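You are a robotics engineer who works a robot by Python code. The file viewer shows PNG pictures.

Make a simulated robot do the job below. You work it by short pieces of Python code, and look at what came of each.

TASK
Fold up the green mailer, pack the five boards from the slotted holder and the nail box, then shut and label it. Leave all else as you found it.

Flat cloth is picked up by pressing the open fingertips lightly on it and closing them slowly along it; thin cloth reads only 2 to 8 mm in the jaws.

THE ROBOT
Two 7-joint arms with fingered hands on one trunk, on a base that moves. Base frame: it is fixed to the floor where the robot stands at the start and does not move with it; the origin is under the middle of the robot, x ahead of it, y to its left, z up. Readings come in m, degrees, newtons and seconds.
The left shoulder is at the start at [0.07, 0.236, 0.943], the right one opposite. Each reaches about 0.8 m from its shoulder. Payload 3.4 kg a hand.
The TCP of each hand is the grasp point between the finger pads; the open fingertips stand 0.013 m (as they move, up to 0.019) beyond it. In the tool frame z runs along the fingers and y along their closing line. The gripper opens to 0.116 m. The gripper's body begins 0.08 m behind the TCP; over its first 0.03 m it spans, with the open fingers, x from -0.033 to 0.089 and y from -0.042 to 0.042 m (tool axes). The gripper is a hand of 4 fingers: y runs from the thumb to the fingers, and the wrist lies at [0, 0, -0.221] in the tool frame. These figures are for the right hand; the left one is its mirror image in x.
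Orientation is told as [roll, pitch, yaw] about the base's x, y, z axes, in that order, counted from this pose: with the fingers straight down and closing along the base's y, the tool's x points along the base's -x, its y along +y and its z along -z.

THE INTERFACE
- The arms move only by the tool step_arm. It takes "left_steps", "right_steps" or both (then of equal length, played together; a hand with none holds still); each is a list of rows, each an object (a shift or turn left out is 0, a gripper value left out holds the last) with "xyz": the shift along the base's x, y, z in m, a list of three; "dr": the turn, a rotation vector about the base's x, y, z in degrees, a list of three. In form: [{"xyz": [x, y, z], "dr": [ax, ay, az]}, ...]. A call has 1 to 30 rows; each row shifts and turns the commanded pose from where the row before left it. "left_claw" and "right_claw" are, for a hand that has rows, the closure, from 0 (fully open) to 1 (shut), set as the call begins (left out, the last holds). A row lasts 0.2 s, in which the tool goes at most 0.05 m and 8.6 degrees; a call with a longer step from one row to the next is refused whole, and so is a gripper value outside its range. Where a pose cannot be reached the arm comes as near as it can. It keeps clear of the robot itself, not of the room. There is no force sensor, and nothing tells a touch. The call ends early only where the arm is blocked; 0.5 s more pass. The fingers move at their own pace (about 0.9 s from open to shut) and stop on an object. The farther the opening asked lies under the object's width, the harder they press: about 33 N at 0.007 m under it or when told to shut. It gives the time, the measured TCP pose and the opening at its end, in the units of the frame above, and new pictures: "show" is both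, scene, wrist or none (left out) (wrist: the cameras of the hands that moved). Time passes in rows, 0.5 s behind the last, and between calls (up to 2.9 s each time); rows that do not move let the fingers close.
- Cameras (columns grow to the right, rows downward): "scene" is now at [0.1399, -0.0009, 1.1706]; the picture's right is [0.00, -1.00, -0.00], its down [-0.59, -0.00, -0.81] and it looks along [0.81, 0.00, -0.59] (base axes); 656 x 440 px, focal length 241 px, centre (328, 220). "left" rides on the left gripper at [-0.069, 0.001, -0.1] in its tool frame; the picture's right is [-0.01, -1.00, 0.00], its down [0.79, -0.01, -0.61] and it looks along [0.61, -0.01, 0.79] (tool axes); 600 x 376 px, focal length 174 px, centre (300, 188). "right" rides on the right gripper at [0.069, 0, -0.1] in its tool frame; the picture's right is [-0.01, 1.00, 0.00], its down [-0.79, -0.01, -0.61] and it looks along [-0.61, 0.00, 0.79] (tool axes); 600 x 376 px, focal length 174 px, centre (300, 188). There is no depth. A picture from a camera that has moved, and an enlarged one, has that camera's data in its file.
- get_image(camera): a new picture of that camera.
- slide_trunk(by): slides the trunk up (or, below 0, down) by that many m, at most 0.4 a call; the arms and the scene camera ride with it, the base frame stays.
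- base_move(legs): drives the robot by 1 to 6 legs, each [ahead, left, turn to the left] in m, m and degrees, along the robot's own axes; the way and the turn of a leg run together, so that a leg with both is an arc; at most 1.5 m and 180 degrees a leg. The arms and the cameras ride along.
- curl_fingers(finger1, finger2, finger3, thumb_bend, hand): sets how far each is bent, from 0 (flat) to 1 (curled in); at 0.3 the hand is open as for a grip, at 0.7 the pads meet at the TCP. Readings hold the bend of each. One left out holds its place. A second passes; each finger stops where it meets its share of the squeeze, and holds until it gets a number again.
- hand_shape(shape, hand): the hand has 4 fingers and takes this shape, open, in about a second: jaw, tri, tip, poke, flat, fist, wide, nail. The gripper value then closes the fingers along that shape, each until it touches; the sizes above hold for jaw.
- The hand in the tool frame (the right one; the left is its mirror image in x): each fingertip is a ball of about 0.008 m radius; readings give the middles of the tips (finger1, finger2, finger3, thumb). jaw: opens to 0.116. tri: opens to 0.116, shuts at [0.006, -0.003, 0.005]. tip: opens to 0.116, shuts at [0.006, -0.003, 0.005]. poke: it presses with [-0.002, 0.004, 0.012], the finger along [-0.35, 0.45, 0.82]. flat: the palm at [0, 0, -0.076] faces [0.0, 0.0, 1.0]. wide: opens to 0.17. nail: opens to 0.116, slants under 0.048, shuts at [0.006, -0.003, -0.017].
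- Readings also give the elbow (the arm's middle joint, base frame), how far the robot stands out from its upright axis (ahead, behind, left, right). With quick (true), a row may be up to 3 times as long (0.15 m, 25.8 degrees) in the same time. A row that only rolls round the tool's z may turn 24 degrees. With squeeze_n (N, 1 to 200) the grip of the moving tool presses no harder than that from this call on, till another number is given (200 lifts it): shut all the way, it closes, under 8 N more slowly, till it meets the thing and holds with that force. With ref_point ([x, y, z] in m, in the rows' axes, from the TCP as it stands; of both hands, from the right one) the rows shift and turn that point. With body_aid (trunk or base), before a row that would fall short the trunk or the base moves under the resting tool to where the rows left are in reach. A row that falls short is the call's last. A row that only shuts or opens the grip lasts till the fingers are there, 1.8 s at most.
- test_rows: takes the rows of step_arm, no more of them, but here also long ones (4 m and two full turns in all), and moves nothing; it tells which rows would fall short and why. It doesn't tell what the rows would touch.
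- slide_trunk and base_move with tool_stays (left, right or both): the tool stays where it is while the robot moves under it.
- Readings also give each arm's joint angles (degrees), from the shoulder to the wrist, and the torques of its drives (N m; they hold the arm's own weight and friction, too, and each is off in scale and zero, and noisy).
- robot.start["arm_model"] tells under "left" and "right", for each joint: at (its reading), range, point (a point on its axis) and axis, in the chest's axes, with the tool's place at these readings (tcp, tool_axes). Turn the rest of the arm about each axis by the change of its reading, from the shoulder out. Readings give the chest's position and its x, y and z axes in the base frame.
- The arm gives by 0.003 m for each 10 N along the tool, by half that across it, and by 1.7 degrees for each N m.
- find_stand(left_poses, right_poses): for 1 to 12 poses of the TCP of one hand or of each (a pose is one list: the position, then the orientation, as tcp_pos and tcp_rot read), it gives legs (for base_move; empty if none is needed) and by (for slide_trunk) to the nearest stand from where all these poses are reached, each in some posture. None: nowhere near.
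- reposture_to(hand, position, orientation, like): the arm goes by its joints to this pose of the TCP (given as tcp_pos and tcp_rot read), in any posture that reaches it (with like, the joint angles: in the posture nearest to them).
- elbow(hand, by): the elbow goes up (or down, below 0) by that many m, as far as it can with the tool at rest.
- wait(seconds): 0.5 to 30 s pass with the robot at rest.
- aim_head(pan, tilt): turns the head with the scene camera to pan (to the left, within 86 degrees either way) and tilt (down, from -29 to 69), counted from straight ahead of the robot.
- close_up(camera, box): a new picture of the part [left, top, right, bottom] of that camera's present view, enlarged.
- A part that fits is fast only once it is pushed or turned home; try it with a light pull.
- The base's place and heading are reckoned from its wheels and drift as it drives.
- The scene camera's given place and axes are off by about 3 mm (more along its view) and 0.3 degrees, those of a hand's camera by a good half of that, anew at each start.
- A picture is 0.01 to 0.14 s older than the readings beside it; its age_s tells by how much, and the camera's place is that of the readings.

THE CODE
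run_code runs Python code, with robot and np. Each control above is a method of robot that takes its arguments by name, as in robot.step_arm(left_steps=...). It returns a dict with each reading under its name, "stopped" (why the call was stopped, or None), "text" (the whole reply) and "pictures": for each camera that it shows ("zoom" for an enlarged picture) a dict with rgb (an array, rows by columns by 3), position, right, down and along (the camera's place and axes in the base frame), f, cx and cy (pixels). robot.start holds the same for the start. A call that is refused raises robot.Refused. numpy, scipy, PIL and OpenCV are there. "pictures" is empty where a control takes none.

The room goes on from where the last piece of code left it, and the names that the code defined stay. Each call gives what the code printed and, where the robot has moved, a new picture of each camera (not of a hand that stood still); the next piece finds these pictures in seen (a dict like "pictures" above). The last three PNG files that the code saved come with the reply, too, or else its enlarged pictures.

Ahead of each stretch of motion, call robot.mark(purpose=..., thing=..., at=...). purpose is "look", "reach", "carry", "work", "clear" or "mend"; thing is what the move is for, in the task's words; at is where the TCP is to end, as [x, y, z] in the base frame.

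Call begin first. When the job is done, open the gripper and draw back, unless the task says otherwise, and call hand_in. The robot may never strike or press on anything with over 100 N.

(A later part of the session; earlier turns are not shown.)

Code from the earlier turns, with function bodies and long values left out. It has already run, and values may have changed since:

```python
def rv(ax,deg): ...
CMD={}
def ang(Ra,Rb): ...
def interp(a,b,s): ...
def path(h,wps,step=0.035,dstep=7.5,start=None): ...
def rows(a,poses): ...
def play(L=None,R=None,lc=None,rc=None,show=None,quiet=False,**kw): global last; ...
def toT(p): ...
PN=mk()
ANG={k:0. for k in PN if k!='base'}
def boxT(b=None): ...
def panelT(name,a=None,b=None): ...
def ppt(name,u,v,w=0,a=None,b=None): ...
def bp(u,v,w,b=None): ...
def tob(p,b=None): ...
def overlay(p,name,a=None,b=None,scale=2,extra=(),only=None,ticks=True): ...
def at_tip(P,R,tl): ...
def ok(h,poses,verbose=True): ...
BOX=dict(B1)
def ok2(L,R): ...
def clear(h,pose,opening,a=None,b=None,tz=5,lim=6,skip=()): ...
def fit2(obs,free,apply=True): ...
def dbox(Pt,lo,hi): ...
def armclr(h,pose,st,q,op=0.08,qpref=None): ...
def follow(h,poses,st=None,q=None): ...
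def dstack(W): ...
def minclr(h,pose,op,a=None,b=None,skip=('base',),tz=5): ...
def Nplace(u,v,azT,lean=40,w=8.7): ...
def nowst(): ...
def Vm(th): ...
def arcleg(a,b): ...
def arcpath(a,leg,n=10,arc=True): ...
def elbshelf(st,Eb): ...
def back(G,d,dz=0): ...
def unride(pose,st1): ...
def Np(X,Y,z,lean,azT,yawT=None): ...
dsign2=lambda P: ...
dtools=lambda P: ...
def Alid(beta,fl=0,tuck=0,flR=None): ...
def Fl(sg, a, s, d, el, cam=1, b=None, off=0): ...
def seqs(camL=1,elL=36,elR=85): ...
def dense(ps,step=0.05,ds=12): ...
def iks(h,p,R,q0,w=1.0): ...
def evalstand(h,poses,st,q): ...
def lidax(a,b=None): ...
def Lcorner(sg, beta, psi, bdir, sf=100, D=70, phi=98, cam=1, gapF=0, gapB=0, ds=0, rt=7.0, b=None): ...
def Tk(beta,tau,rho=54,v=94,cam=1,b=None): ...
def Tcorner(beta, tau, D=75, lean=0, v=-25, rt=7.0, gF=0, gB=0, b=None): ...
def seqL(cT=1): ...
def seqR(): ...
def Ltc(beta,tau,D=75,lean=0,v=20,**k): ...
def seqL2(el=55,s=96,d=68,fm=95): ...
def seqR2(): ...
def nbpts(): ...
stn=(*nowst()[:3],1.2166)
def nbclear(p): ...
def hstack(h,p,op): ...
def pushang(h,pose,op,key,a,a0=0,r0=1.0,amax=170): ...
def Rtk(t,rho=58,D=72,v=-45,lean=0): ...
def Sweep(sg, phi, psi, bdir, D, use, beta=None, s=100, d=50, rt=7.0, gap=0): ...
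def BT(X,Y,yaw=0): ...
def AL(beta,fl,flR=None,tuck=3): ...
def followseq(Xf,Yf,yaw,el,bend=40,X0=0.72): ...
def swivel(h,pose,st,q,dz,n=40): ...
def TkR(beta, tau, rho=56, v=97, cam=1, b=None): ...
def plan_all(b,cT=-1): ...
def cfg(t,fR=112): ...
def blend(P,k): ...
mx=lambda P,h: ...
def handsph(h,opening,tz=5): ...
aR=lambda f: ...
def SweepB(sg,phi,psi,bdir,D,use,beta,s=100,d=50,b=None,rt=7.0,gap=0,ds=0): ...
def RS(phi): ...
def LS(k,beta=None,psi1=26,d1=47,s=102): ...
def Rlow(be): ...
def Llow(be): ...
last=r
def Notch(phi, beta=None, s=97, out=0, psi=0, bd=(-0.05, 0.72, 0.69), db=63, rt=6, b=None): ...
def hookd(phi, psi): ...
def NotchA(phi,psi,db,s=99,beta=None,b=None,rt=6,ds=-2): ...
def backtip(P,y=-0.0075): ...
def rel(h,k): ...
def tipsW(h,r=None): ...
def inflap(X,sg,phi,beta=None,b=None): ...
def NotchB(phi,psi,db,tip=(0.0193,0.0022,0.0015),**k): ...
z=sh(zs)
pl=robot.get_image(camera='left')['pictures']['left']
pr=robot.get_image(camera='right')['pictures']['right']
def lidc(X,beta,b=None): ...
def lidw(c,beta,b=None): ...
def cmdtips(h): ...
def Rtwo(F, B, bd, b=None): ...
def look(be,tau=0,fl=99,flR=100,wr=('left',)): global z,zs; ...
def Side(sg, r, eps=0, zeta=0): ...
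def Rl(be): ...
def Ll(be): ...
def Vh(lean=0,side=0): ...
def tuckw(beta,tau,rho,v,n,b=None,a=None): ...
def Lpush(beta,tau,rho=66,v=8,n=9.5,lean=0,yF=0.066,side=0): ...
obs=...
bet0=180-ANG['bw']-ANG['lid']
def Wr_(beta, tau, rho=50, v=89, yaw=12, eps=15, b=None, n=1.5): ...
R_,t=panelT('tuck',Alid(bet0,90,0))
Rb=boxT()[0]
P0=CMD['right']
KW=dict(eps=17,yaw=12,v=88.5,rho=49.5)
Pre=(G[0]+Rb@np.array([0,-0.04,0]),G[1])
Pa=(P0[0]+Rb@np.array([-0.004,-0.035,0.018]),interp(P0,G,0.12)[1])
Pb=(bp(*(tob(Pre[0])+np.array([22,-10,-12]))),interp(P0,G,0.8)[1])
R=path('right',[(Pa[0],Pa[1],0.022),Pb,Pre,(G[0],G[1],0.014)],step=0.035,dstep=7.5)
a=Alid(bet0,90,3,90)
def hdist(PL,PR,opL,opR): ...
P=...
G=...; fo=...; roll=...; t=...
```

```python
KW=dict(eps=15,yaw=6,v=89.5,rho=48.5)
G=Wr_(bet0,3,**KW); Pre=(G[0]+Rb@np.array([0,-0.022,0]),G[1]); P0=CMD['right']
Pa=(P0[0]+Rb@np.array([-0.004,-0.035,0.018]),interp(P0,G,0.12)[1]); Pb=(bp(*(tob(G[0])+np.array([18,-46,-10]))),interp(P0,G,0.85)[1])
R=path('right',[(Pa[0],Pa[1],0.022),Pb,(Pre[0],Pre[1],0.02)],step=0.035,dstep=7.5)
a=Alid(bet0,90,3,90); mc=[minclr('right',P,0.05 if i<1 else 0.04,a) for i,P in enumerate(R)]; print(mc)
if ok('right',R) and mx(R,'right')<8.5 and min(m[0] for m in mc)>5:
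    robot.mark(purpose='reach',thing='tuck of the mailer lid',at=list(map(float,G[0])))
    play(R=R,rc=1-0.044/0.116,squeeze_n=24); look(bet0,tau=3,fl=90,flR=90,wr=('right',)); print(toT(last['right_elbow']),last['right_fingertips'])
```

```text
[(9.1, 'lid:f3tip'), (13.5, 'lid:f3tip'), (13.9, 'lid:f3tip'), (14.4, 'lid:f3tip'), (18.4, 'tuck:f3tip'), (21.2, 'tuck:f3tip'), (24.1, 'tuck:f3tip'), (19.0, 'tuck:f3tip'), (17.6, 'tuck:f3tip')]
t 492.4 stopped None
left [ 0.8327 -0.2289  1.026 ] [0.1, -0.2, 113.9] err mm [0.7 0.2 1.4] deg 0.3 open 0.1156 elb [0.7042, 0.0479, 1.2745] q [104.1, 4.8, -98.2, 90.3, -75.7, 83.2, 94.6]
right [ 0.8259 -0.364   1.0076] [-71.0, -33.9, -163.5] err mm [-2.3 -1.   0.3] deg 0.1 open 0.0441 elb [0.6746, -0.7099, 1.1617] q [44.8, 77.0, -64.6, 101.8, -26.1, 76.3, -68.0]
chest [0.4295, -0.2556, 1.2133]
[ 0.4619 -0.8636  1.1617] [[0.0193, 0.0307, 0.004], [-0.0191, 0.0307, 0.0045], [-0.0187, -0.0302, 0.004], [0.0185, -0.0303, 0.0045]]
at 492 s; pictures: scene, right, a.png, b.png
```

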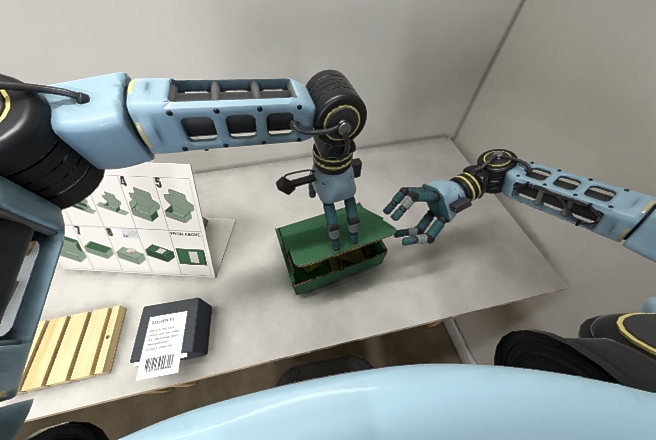

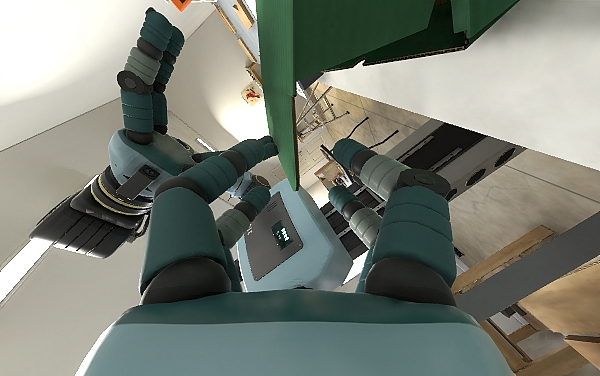

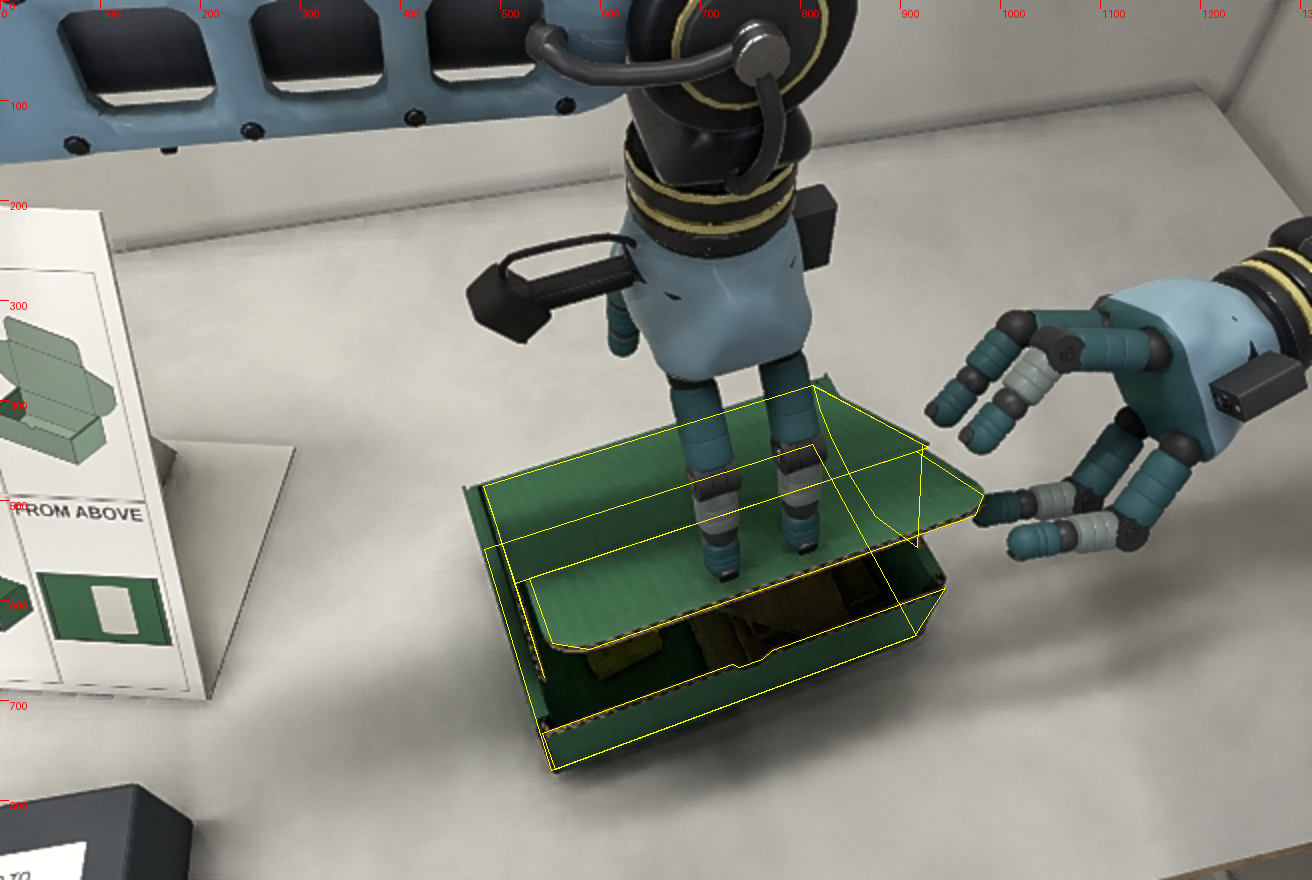

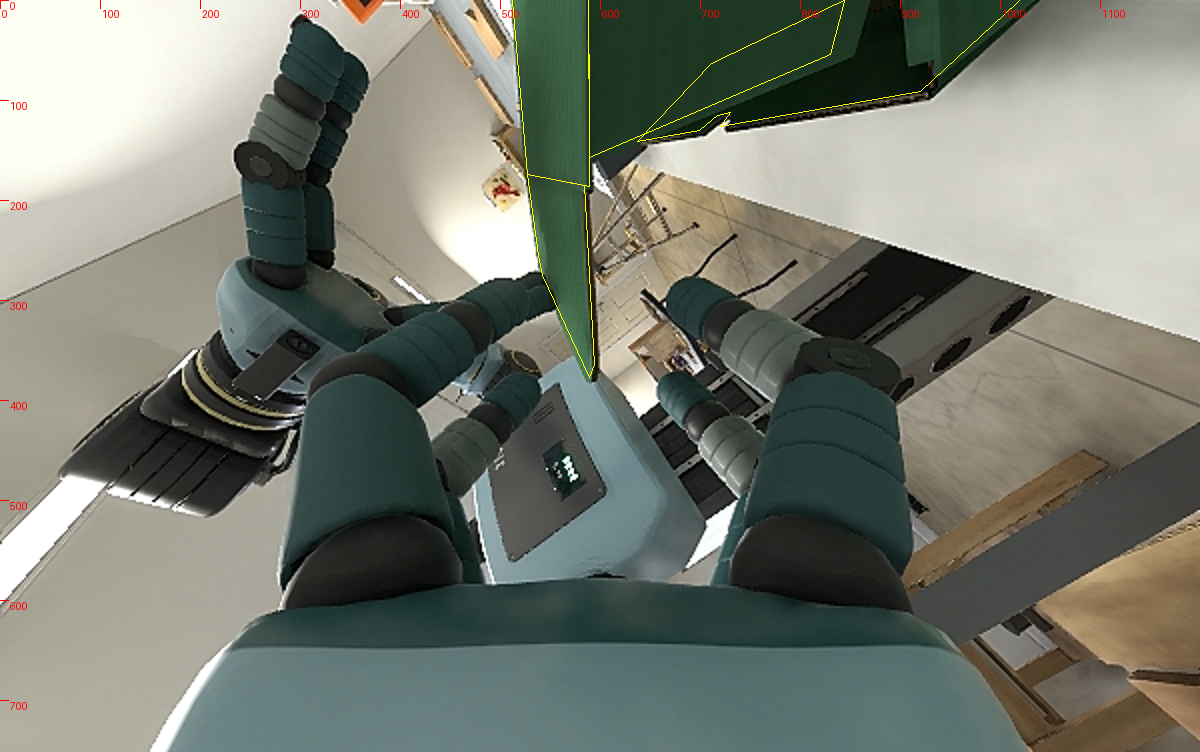

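```python
KW=dict(eps=15,yaw=6,v=89.5,rho=47.5)
G=Wr_(bet0,3,**KW); G=(G[0]+np.array([0.001,0.0005,0]),G[1])
R=path('right',[(G[0],G[1],0.012)])+[G,G]
if ok('right',R):
    play(R=R[:2],rc=1-0.03/0.116,squeeze_n=24,quiet=True)
    play(R=[G],rc=1.0,squeeze_n=24); look(bet0,tau=3,fl=90,flR=90,wr=('right',)); print(toT(last['right_elbow']),last['right_fingertips'])
```

```text
t 495.1 stopped None
left [ 0.8328 -0.2288  1.0261] [0.1, -0.2, 114.0] err mm [0.8 0.3 1.5] deg 0.2 open 0.1157 elb [0.7042, 0.0479, 1.2745] q [104.1, 4.8, -98.2, 90.3, -75.7, 83.2, 94.6]
right [ 0.8184 -0.344   1.0069] [-71.1, -33.9, -163.3] err mm [-2.7 -2.   0.1] deg 0.2 open 0.0007 elb [0.6786, -0.7012, 1.1564] q [44.6, 75.4, -64.6, 104.2, -27.3, 72.9, -66.4]
chest [0.4295, -0.2553, 1.2133]
[ 0.468  -0.8562  1.1564] [[0.0188, 0.0068, 0.0038], [-0.0187, 0.008, 0.0036], [-0.0195, -0.0051, 0.0037], [0.0189, -0.0044, 0.0031]]
at 495 s; pictures: scene, right, a.png, b.png
```

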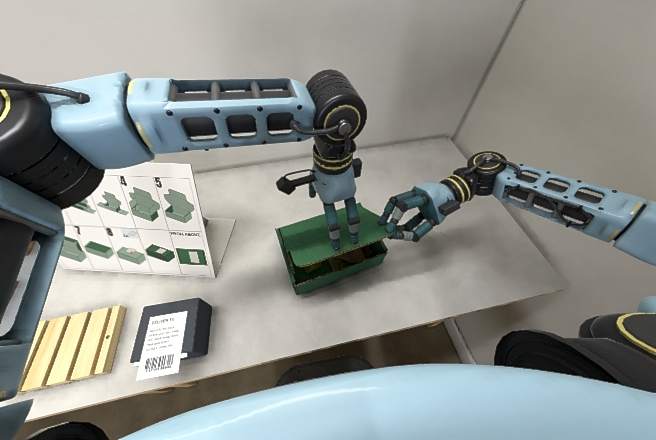

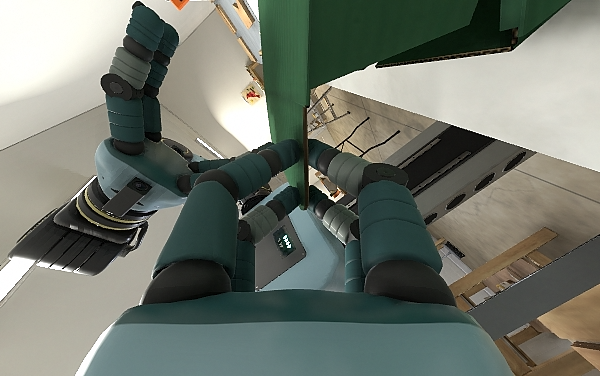

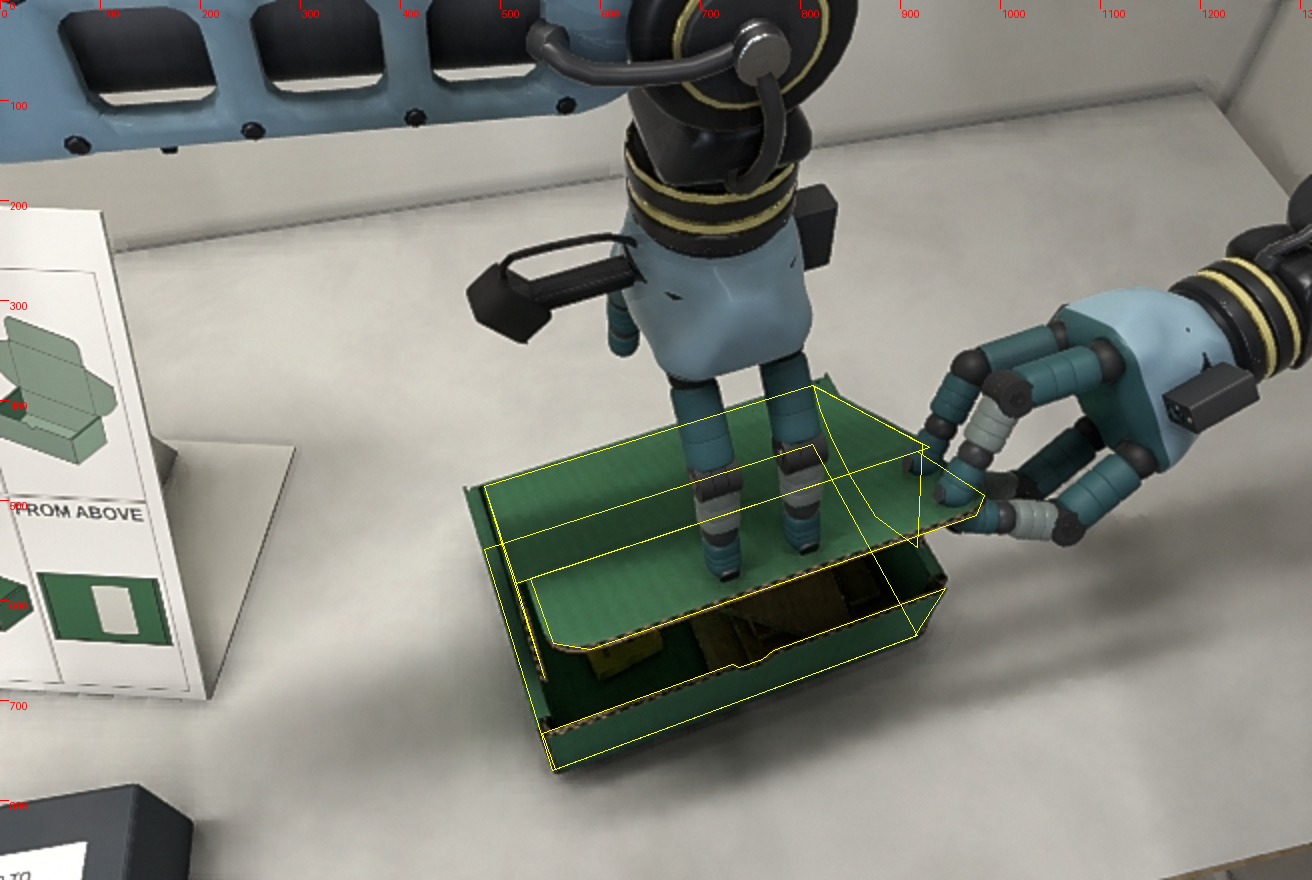

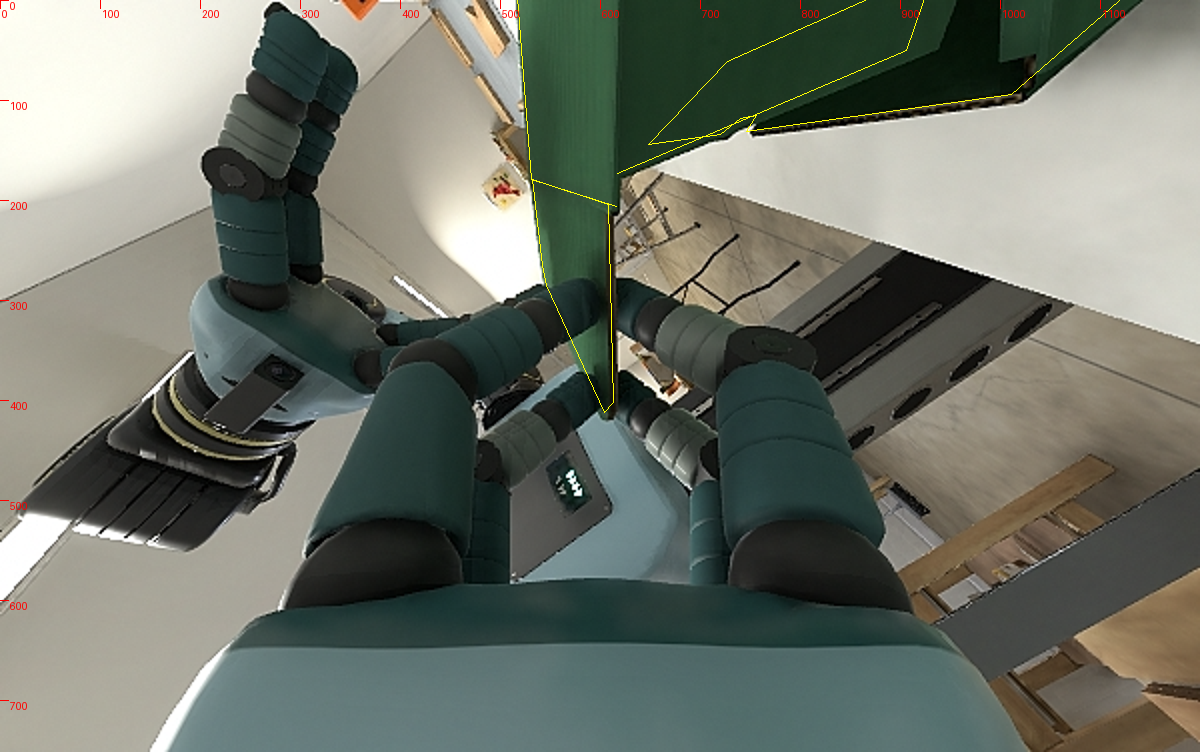

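```python
bw0=ANG['bw']
def AA(beta,tau,bw=None):
    a=dict(ANG); a['bw']=ANG['bw'] if bw is None else bw; a['lid']=180-a['bw']-beta; a['flL']=a['flR']=90; a['tuck']=tau; return a
Rt0,tt0=panelT('tuck',AA(bet0,3)); GR=(Rt0.T@(CMD['right'][0]-tt0),Rt0.T@CMD['right'][1])
def Rroll(beta,tau,bw):
    R_,t=panelT('tuck',AA(beta,tau,bw)); return (t+R_@GR[0],R_@GR[1])
def Lv(beta,tau,bw,rho=63,n=10.5,lean=0,v=5,yF=0.066):
    return at_tip(tuckw(0,0,rho,v,n,a=AA(beta,tau,bw)),Vh(lean),(0,yF,0.005))
def backn(P,a,yB=-0.066):
    R_,h0=lidax(a); return np.round(R_.T@(P[0]+P[1]@np.array([0,yB,0.005])-h0)*1000,1)
bwf=lambda t: np.interp(t,[3,20,78],[bw0,bw0,88.5])
ts=np.linspace(3,78,15)[1:]
Rr_=[Rroll(bet0,t,bwf(t)) for t in ts]; Lr_=[Lv(bet0,t,bwf(t),n=np.interp(t,[3,15,78],[10.5,17,17])) for t in ts]
q=np.array(last['left_joint angles'])
for t,PL,PR,f_ in zip(ts,Lr_,Rr_,follow('right',Rr_)):
    q,e,c,d,E,Wr=armclr('left',PL,stn,q,0.116); a=AA(bet0,t,bwf(t))
    print(round(t),np.round(q),backn(PL,a),minclr('left',PL,0.116,a),hdist(PL,PR,0.116,0.003),'|',f_[0],np.round(f_[1][0],3),minclr('right',PR,0.003,a,skip=('base','tuck')))
k=8
if ok2(Lr_,Rr_) and mx(Rr_,'right')<8.5:
    robot.mark(purpose='work',thing='tuck of the mailer lid',at=list(map(float,Rr_[-1][0])))
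    play(L=Lr_[:k],R=Rr_[:k]); ANG['bw']=bwf(ts[k-1]); look(bet0,tau=ts[k-1],fl=90,flR=90,wr=('right','left')); print(toT(last['right_elbow']),last['right_fingertips']); ANG['bw']=bw0
```

```text
8 [104.   4. -99.  90. -76.  83.  95.] [111.9   5.  -83.5] (2.4, 'tuck:f1tip') 55 | [ 43.  77. -64. 105. -27.  72. -73.] 0.464 (20.8, 'lid:f1tip')
14 [104.   4. -99.  90. -76.  82.  95.] [112.6   5.  -80.3] (5.3, 'tuck:f1tip') 55 | [ 41.  78. -64. 106. -26.  70. -79.] 0.459 (20.8, 'lid:f1tip')
19 [103.   4. -99.  91. -77.  82.  96.] [112.7   5.  -74.9] (6.0, 'tuck:f1tip') 55 | [ 40.  79. -64. 107. -25.  68. -86.] 0.454 (20.8, 'lid:f1tip')
24 [103.   4. -99.  92. -77.  81.  97.] [112.    5.  -68.9] (6.0, 'tuck:f2tip') 55 | [ 38.  80. -63. 108. -24.  66. -93.] 0.45 (20.8, 'lid:f1tip')
30 [ 102.    4. -100.   92.  -78.   81.   97.] [110.7   5.  -62.9] (6.0, 'tuck:f1tip') 55 | [  37.   81.  -63.  108.  -23.   64. -100.] 0.447 (20.8, 'lid:f1tip')
35 [ 102.    3. -100.   92.  -78.   80.   97.] [108.9   5.  -57.1] (6.0, 'tuck:f1tip') 55 | [  36.   81.  -63.  109.  -22.   63. -107.] 0.445 (20.8, 'lid:f1tip')
40 [ 102.    3. -101.   92.  -79.   80.   98.] [106.5   5.  -51.4] (6.0, 'tuck:f1tip') 55 | [  34.   82.  -63.  109.  -21.   61. -114.] 0.443 (20.7, 'flR:f1mid')
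46 [ 101.    3. -101.   92.  -79.   79.   98.] [103.6   5.  -46.1] (6.0, 'tuck:f1tip') 55 | [  33.   82.  -63.  109.  -20.   60. -121.] 0.442 (18.3, 'flR:f1mid')
51 [ 100.    3. -102.   92.  -80.   78.   98.] [100.3   5.  -41. ] (6.0, 'tuck:f1tip') 55 | [  31.   81.  -63.  108.  -18.   59. -128.] 0.441 (15.7, 'flR:f1mid')
57 [ 100.    3. -103.   92.  -80.   78.   98.] [ 96.5   5.  -36.2] (6.0, 'tuck:f1tip') 55 | [  30.   81.  -63.  108.  -17.   59. -135.] 0.441 (13.0, 'flR:f1mid')
62 [  99.    3. -103.   92.  -81.   77.   97.] [ 92.2   5.  -31.8] (6.0, 'tuck:f1tip') 55 | [  29.   80.  -63.  107.  -15.   58. -142.] 0.442 (10.2, 'flR:f1mid')
67 [  99.    3. -104.   91.  -81.   77.   97.] [ 87.6   5.  -27.9] (6.0, 'tuck:f1tip') 55 | [  27.   79.  -62.  106.  -14.   58. -149.] 0.442 (7.3, 'flR:f1mid')
73 [  98.    3. -104.   91.  -82.   76.   97.] [ 82.6   5.  -24.4] (6.0, 'tuck:f1tip') 55 | [  26.   78.  -62.  105.  -13.   58. -156.] 0.443 (4.2, 'flR:f1mid')
78 [  98.    3. -105.   90.  -82.   76.   96.] [ 77.3   5.  -21.3] (6.0, 'tuck:f1tip') 55 | [  25.   77.  -61.  103.  -12.   58. -163.] 0.445 (1.2, 'flR:f1mid')
t 497.9 stopped None
left [ 0.82   -0.2346  0.9914] [0.1, -0.2, 114.0] err mm [ 0.4 -0.4  1.5] deg 0.3 open 0.1157 elb [0.7068, 0.0433, 1.2651] q [101.5, 4.5, -101.1, 93.4, -78.9, 79.5, 97.6]
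right [ 0.814  -0.3451  0.9729] [-76.2, 8.2, -162.3] err mm [-1.5 -0.6 -1. ] deg 0.7 open 0.0006 elb [0.656, -0.7184, 1.1647] q [31.4, 81.0, -61.6, 109.3, -20.2, 59.6, -119.8]
chest [0.4291, -0.2559, 1.2133]
[ 0.4417 -0.8668  1.1647] [[0.0192, 0.0078, 0.0045], [-0.019, 0.0071, 0.0039], [-0.019, -0.0059, 0.0037], [0.0189, -0.0044, 0.0031]]
at 498 s; pictures: scene, right, left, a.png, b.png, c.png
```

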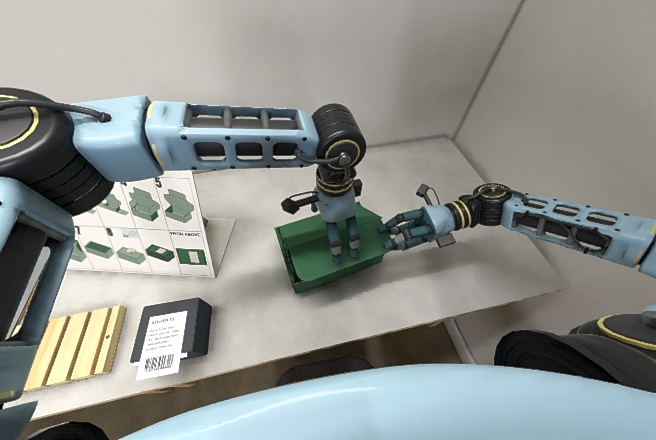

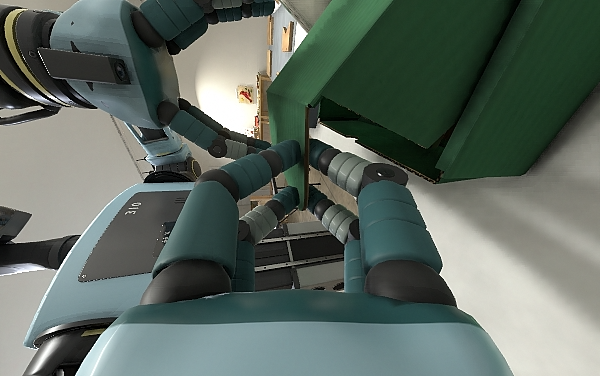

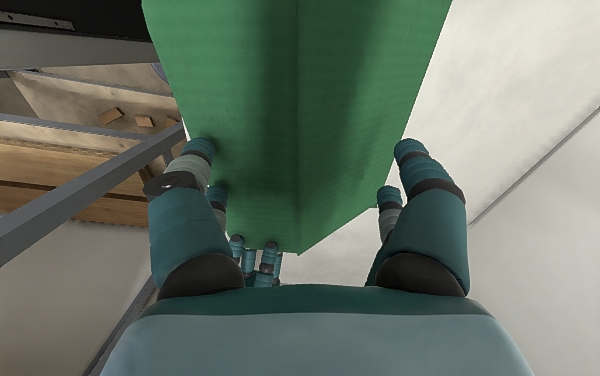

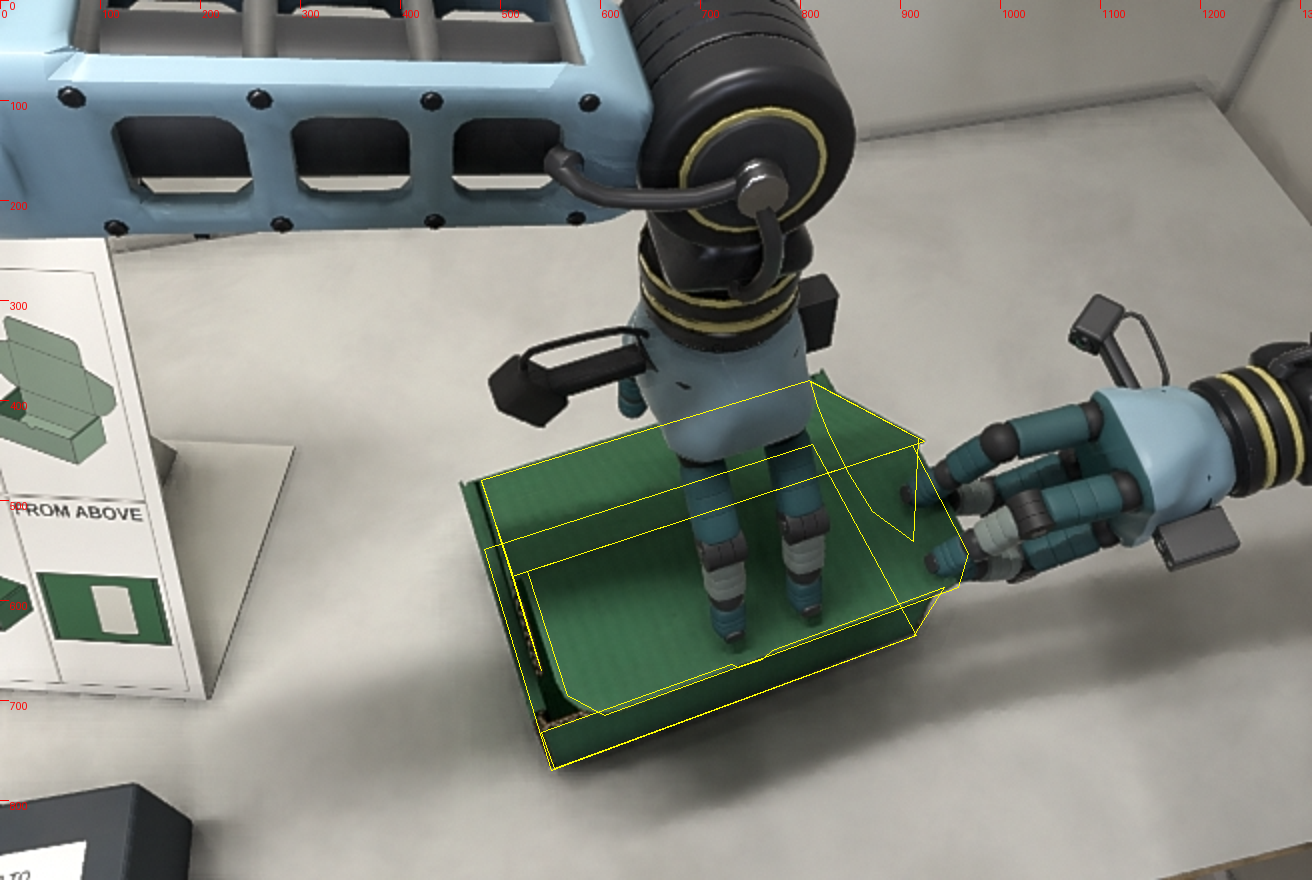

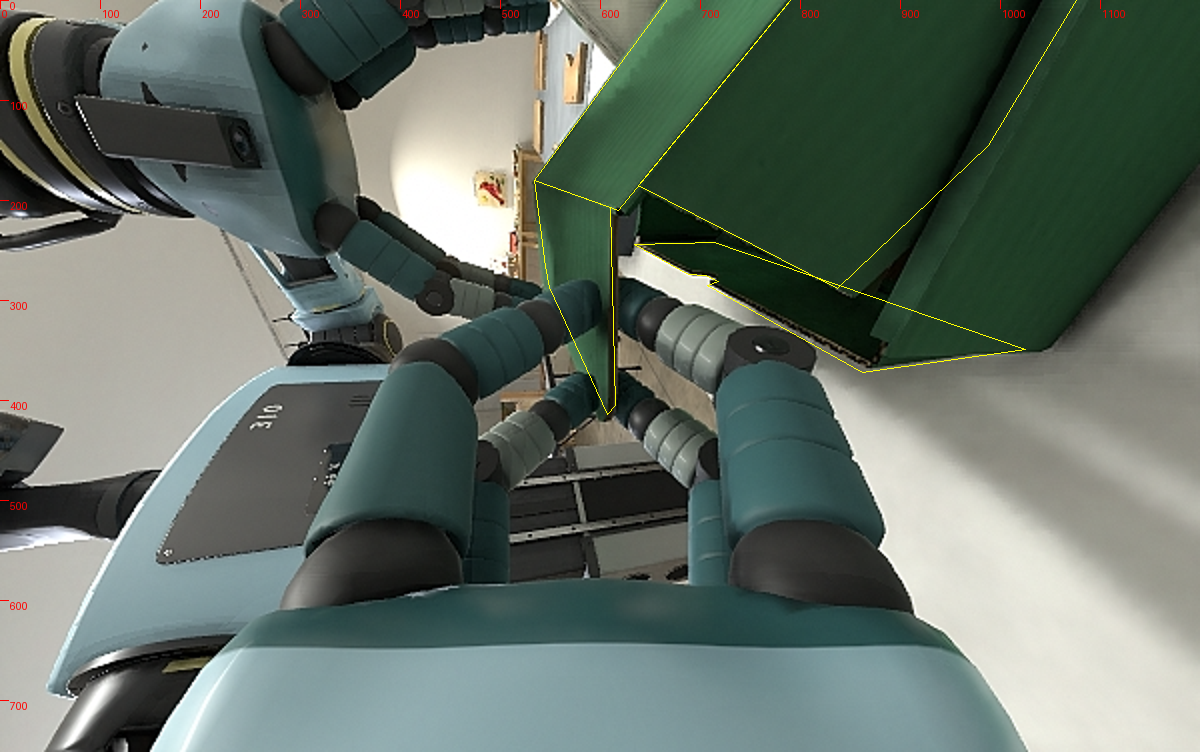

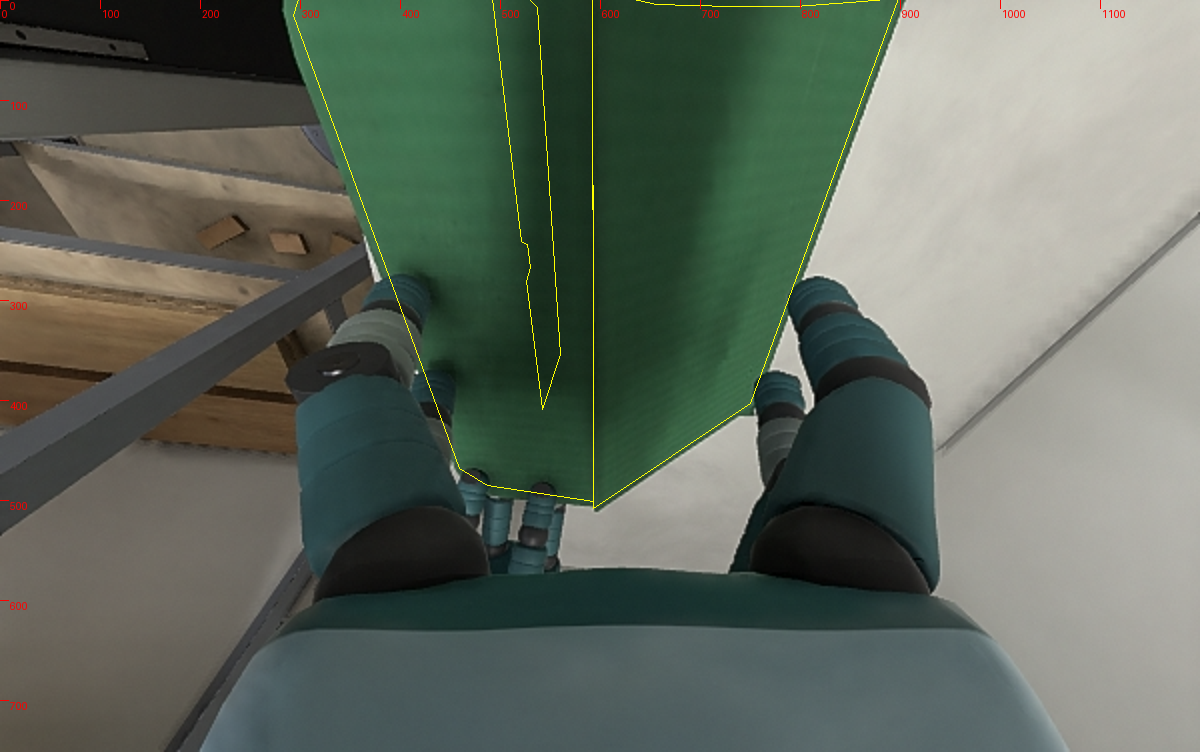

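```python
bwc=bwf(ts[k-1]); print(bwc)
ts2=np.linspace(ts[k-1],78,7)[1:]
Rr_=[Rroll(bet0,t,bwc) for t in ts2]; Lr_=[Lv(bet0,t,bwc,rho=62,n=np.interp(t,[46,70,78],[17,15,10.5])) for t in ts2]
print([backn(P,AA(bet0,t,bwc)) for P,t in zip(Lr_,ts2)])
if ok2(Lr_,Rr_) and mx(Rr_,'right')<8.5:
    play(L=Lr_,R=Rr_); ANG['bw']=bwc; look(bet0,tau=78,fl=90,flR=90,wr=('right','left')); print(toT(last['right_elbow']),last['right_fingertips'],last['left_fingertips']); ANG['bw']=bw0
```

```text
91.84370067275346
[array([ 99.3,   5. , -41.5]), array([ 95.2,   5. , -36.6]), array([ 90.6,   5. , -32.1]), array([ 85.6,   5. , -28.1]), array([ 79. ,   5. , -24.3]), array([ 70.7,   5. , -21. ])]
t 499.7 stopped None
left [ 0.8315 -0.2296  0.9507] [0.2, -0.2, 114.0] err mm [1.7 0.1 0.6] deg 0.4 open 0.1157 elb [0.7089, 0.0412, 1.247] q [97.8, 3.8, -104.5, 90.8, -82.1, 76.1, 96.1]
right [ 0.8242 -0.3415  0.9492] [-80.5, 40.4, -164.1] err mm [ 0.2 -0.7 -0.3] deg 0.5 open 0.0006 elb [0.6546, -0.7099, 1.1429] q [26.3, 77.3, -63.2, 104.4, -11.2, 57.7, -163.1]
chest [0.4294, -0.2555, 1.213]
[ 0.4426 -0.8582  1.1429] [[0.0192, 0.0078, 0.0045], [-0.019, 0.0071, 0.0039], [-0.019, -0.0059, 0.0037], [0.0189, -0.0044, 0.0031]] [[-0.0188, 0.0669, 0.0052], [0.019, 0.0657, 0.0042], [0.0193, -0.0658, 0.0052], [-0.0184, -0.0655, 0.0035]]
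at 500 s; pictures: scene, right, left, a.png, b.png, c.png
```

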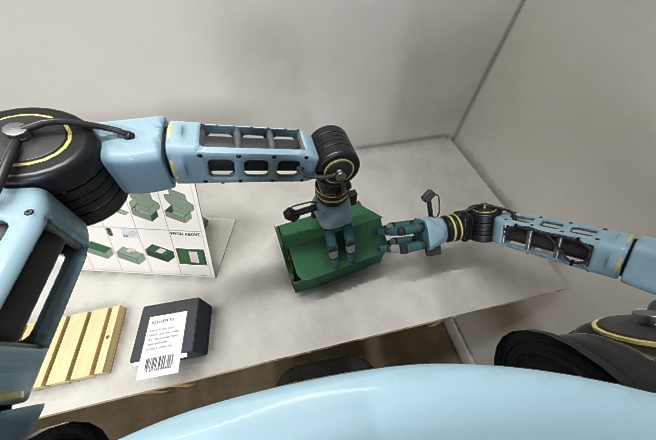

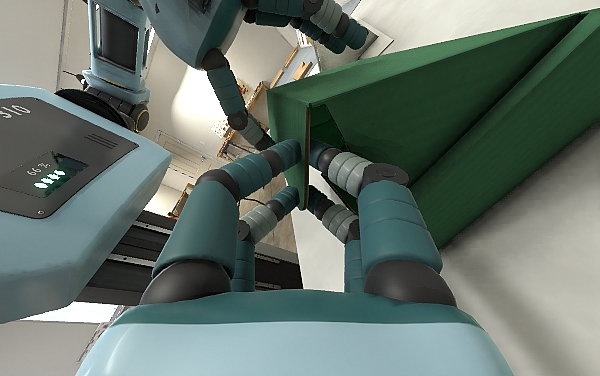

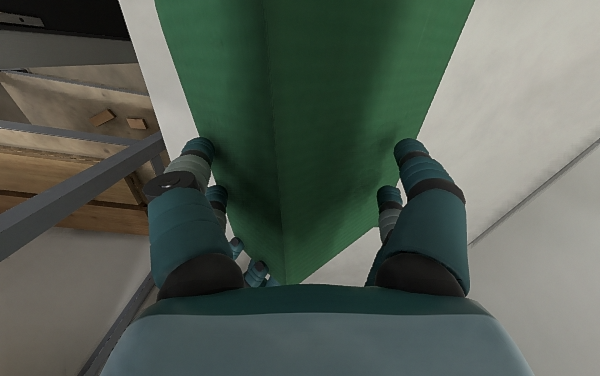

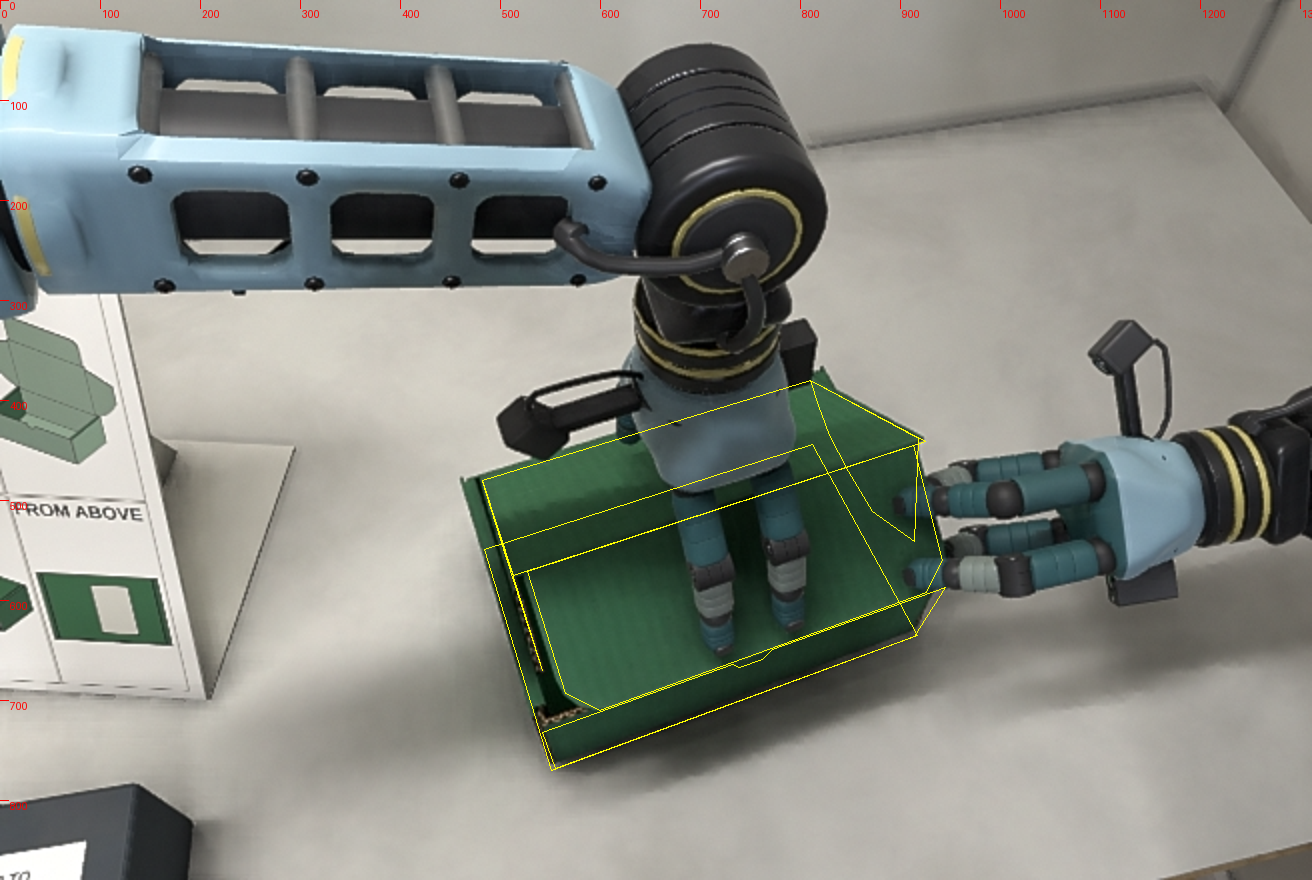

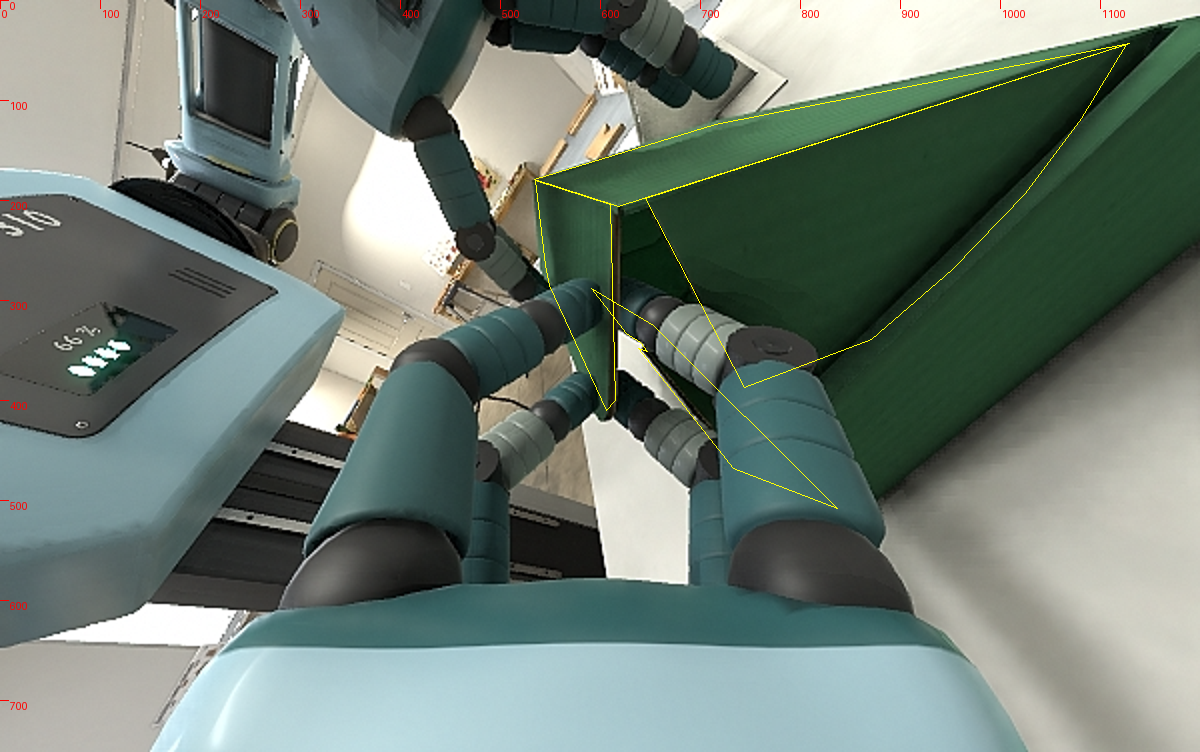

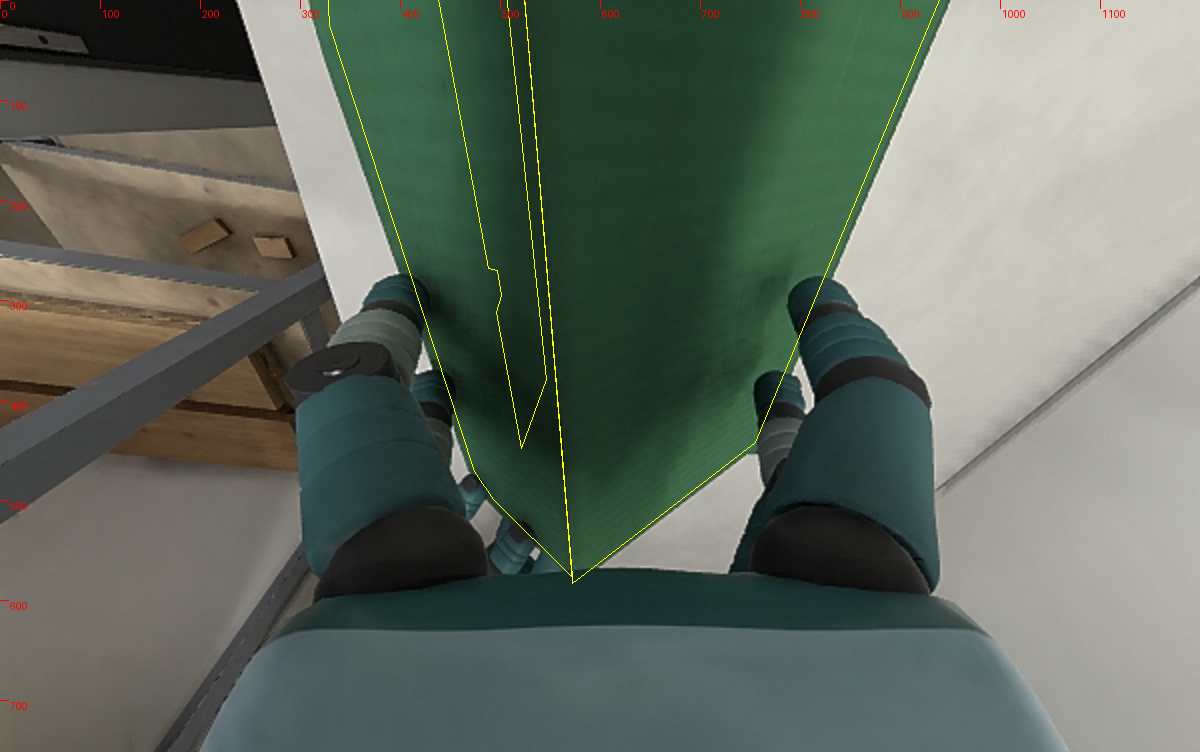

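```python
ANG['tuck']=78; ANG['lid']=180-ANG['bw']-37; ANG['flL']=ANG['flR']=90
obs=[(z,'fw',-161.5,119.5,546,726),(z,'fw',-80,119.5,554,766,-3),(z,'lid',315,110,513,574,-1.5),(z,'lid',315,-110,925,439,-3),(z,'lid',162,110,482,478,-3),(z,'lid',162,-110,812,378,-3),
(z,'owL',80,203,462,479,-3),(z,'owR',80,-203,822,368,-3),
(pr,'lid',315,-110,619,207,-1.5),(pr,'lid',315,110,535,177,-3),(pr,'lid',162,-110,1131,41,-3),(pr,'tuck',392,-90,609,418,-1.5),(z,'tuck',392,90,597,711,-3)]
print(PN['owL'])
fit2(obs,['x','y','yaw','lid','bw','tuck'])
bet0=180-ANG['bw']-ANG['lid']; print(bet0,tob(lidax(ANG)[1]),toT([BOX['x'],BOX['y'],0]))
def tipinfo(a):
    R_,t=panelT('tuck',a); T4=tipsW('left'); Rl_,h0=lidax(a)
    print('front (rho,v,n)',[np.round(R_.T@(X-t)*1000-[315,0,0],1) for X in T4[:2]],'back (s,v,n)',[np.round(Rl_.T@(X-h0)*1000,1) for X in T4[2:]])
tipinfo(ANG)
from scipy.optimize import brentq
def LV(beta,tau,rho=62,n=10.5,nb=10.0,v=5,D=0.132):
    a=AA(beta,tau); f=lambda l: backn0(Lv(beta,tau,None,rho,n,l,v,D/2),a,-D/2)+nb
    l=brentq(f,-30,40); LV.lean=l; return Lv(beta,tau,None,rho,n,l,v,D/2)
def backn0(P,a,yB):
    R_,h0=lidax(a); return (R_.T@(P[0]+P[1]@np.array([0,yB,0.005])-h0))[2]*1000
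q=np.array(last['left_joint angles'])
for be,ta,rho in [(bet0,78,62),(bet0,90,61),(36,100,60),(35,108,58),(29,108,56),(23,108,52)]:
    P=LV(be,ta,rho); a=AA(be,ta); q,e,c,d,E,Wr=armclr('left',P,stn,q,0.116)
    print(be,ta,round(LV.lean,1),backn(P,a),np.round(tob(tuckw(0,0,77,0,3,a=a))),np.round(q),round(d,3),clear('left',P,0.116,a))
print(tob(ppt('fw',-161.5,0)))
```

```text
('base', ((0, np.float64(121.5)), (0, 1)), [(-80, np.float64(121.5)), (-80, np.float64(206.0)), (80, np.float64(206.0)), (80, np.float64(121.5))])
{'x': 0.8654, 'y': -0.2202, 'yaw': 23.6, 'lid': 47.9, 'bw': 95.3, 'tuck': 80.2} res [2.9 0.6 0.6 0.8 0.8 0.3 2.6 3.7 0.8 1.3 1.4 1.9 1.6]
36.87700377490903 [72.5 -0.  81.7] [ 0.7759 -0.4421  0.    ]
front (rho,v,n) [array([ 59.4,  23.2, -12.8]), array([ 57.8, -14.6, -12.4])] back (s,v,n) [array([ 69. , -13.9, -22.9]), array([ 70.6,  23.8, -24.1])]
36.87700377490903 78 -5.6 [ 63.3   5.  -10. ] [-110.   -0.  125.] [  94.    3. -104.   85.  -79.   77.   91.] 0.464 lid:f3tip-1,f3mid+4,thtip-1,thmid+4 tuck:f1tip+0,f1mid+3,f2tip-1,f2mid+3
36.87700377490903 90 -4.3 [ 52.2   5.  -10. ] [-98.  -0. 114.] [  94.    2. -105.   84.  -80.   76.   90.] 0.467 lid:f3tip-1,f3mid+4,thtip-1,thmid+4 tuck:f1tip-1,f1mid+1,f2tip+0,f2mid+1
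36 100 -3.5 [ 41.6   5.  -10. ] [-88.  -0. 104.] [  93.    2. -106.   83.  -81.   75.   89.] 0.471 lid:f1prox+1,f2prox+1,f3tip-1,f3mid+4,thtip-1,thmid+4 tuck:f1tip-1,f1mid+0,f1prox-1,f2tip-1,f2mid+0,f2prox-1
35 108 -3.8 [ 32.2   5.  -10. ] [-78.  -0.  97.] [  92.    2. -106.   81.  -81.   75.   88.] 0.477 lid:f1mid-1,f1prox-7,f2mid-1,f2prox-7,f3tip-1,f3mid+4,thtip-1,thmid+4 tuck:f1tip+0,f1mid-6,f1prox-9,f2tip+0,f2mid-6,f2prox-9
29 108 1.3 [ 31.7   5.  -10. ] [-79.   0.  81.] [  94.    1. -108.   85.  -86.   72.   93.] 0.465 lid:f1mid-3,f1prox-7,f2mid-3,f2prox-7,f3tip-1,f3mid+4,thtip-1,thmid+4 tuck:f1tip+0,f1mid-7,f1prox-7,f2tip+0,f2mid-7,f2prox-7
23 108 5.4 [ 30.8   5.  -10. ] [-78.   0.  65.] [  94.    0. -111.   88.  -90.   70.   98.] 0.456 fw:f1tip+2,f2tip+2 lid:f1mid-5,f1prox-6,f2mid-5,f2prox-6,f3tip-1,f3mid+4,thtip-1,thmid+4 tuck:f1tip+0,f1mid-8,f1prox-9,f2tip+0,f2mid-8,f2prox-9
[-87.5   0.   81.2]
at 500 s; pictures: none, as the robot has not moved
```

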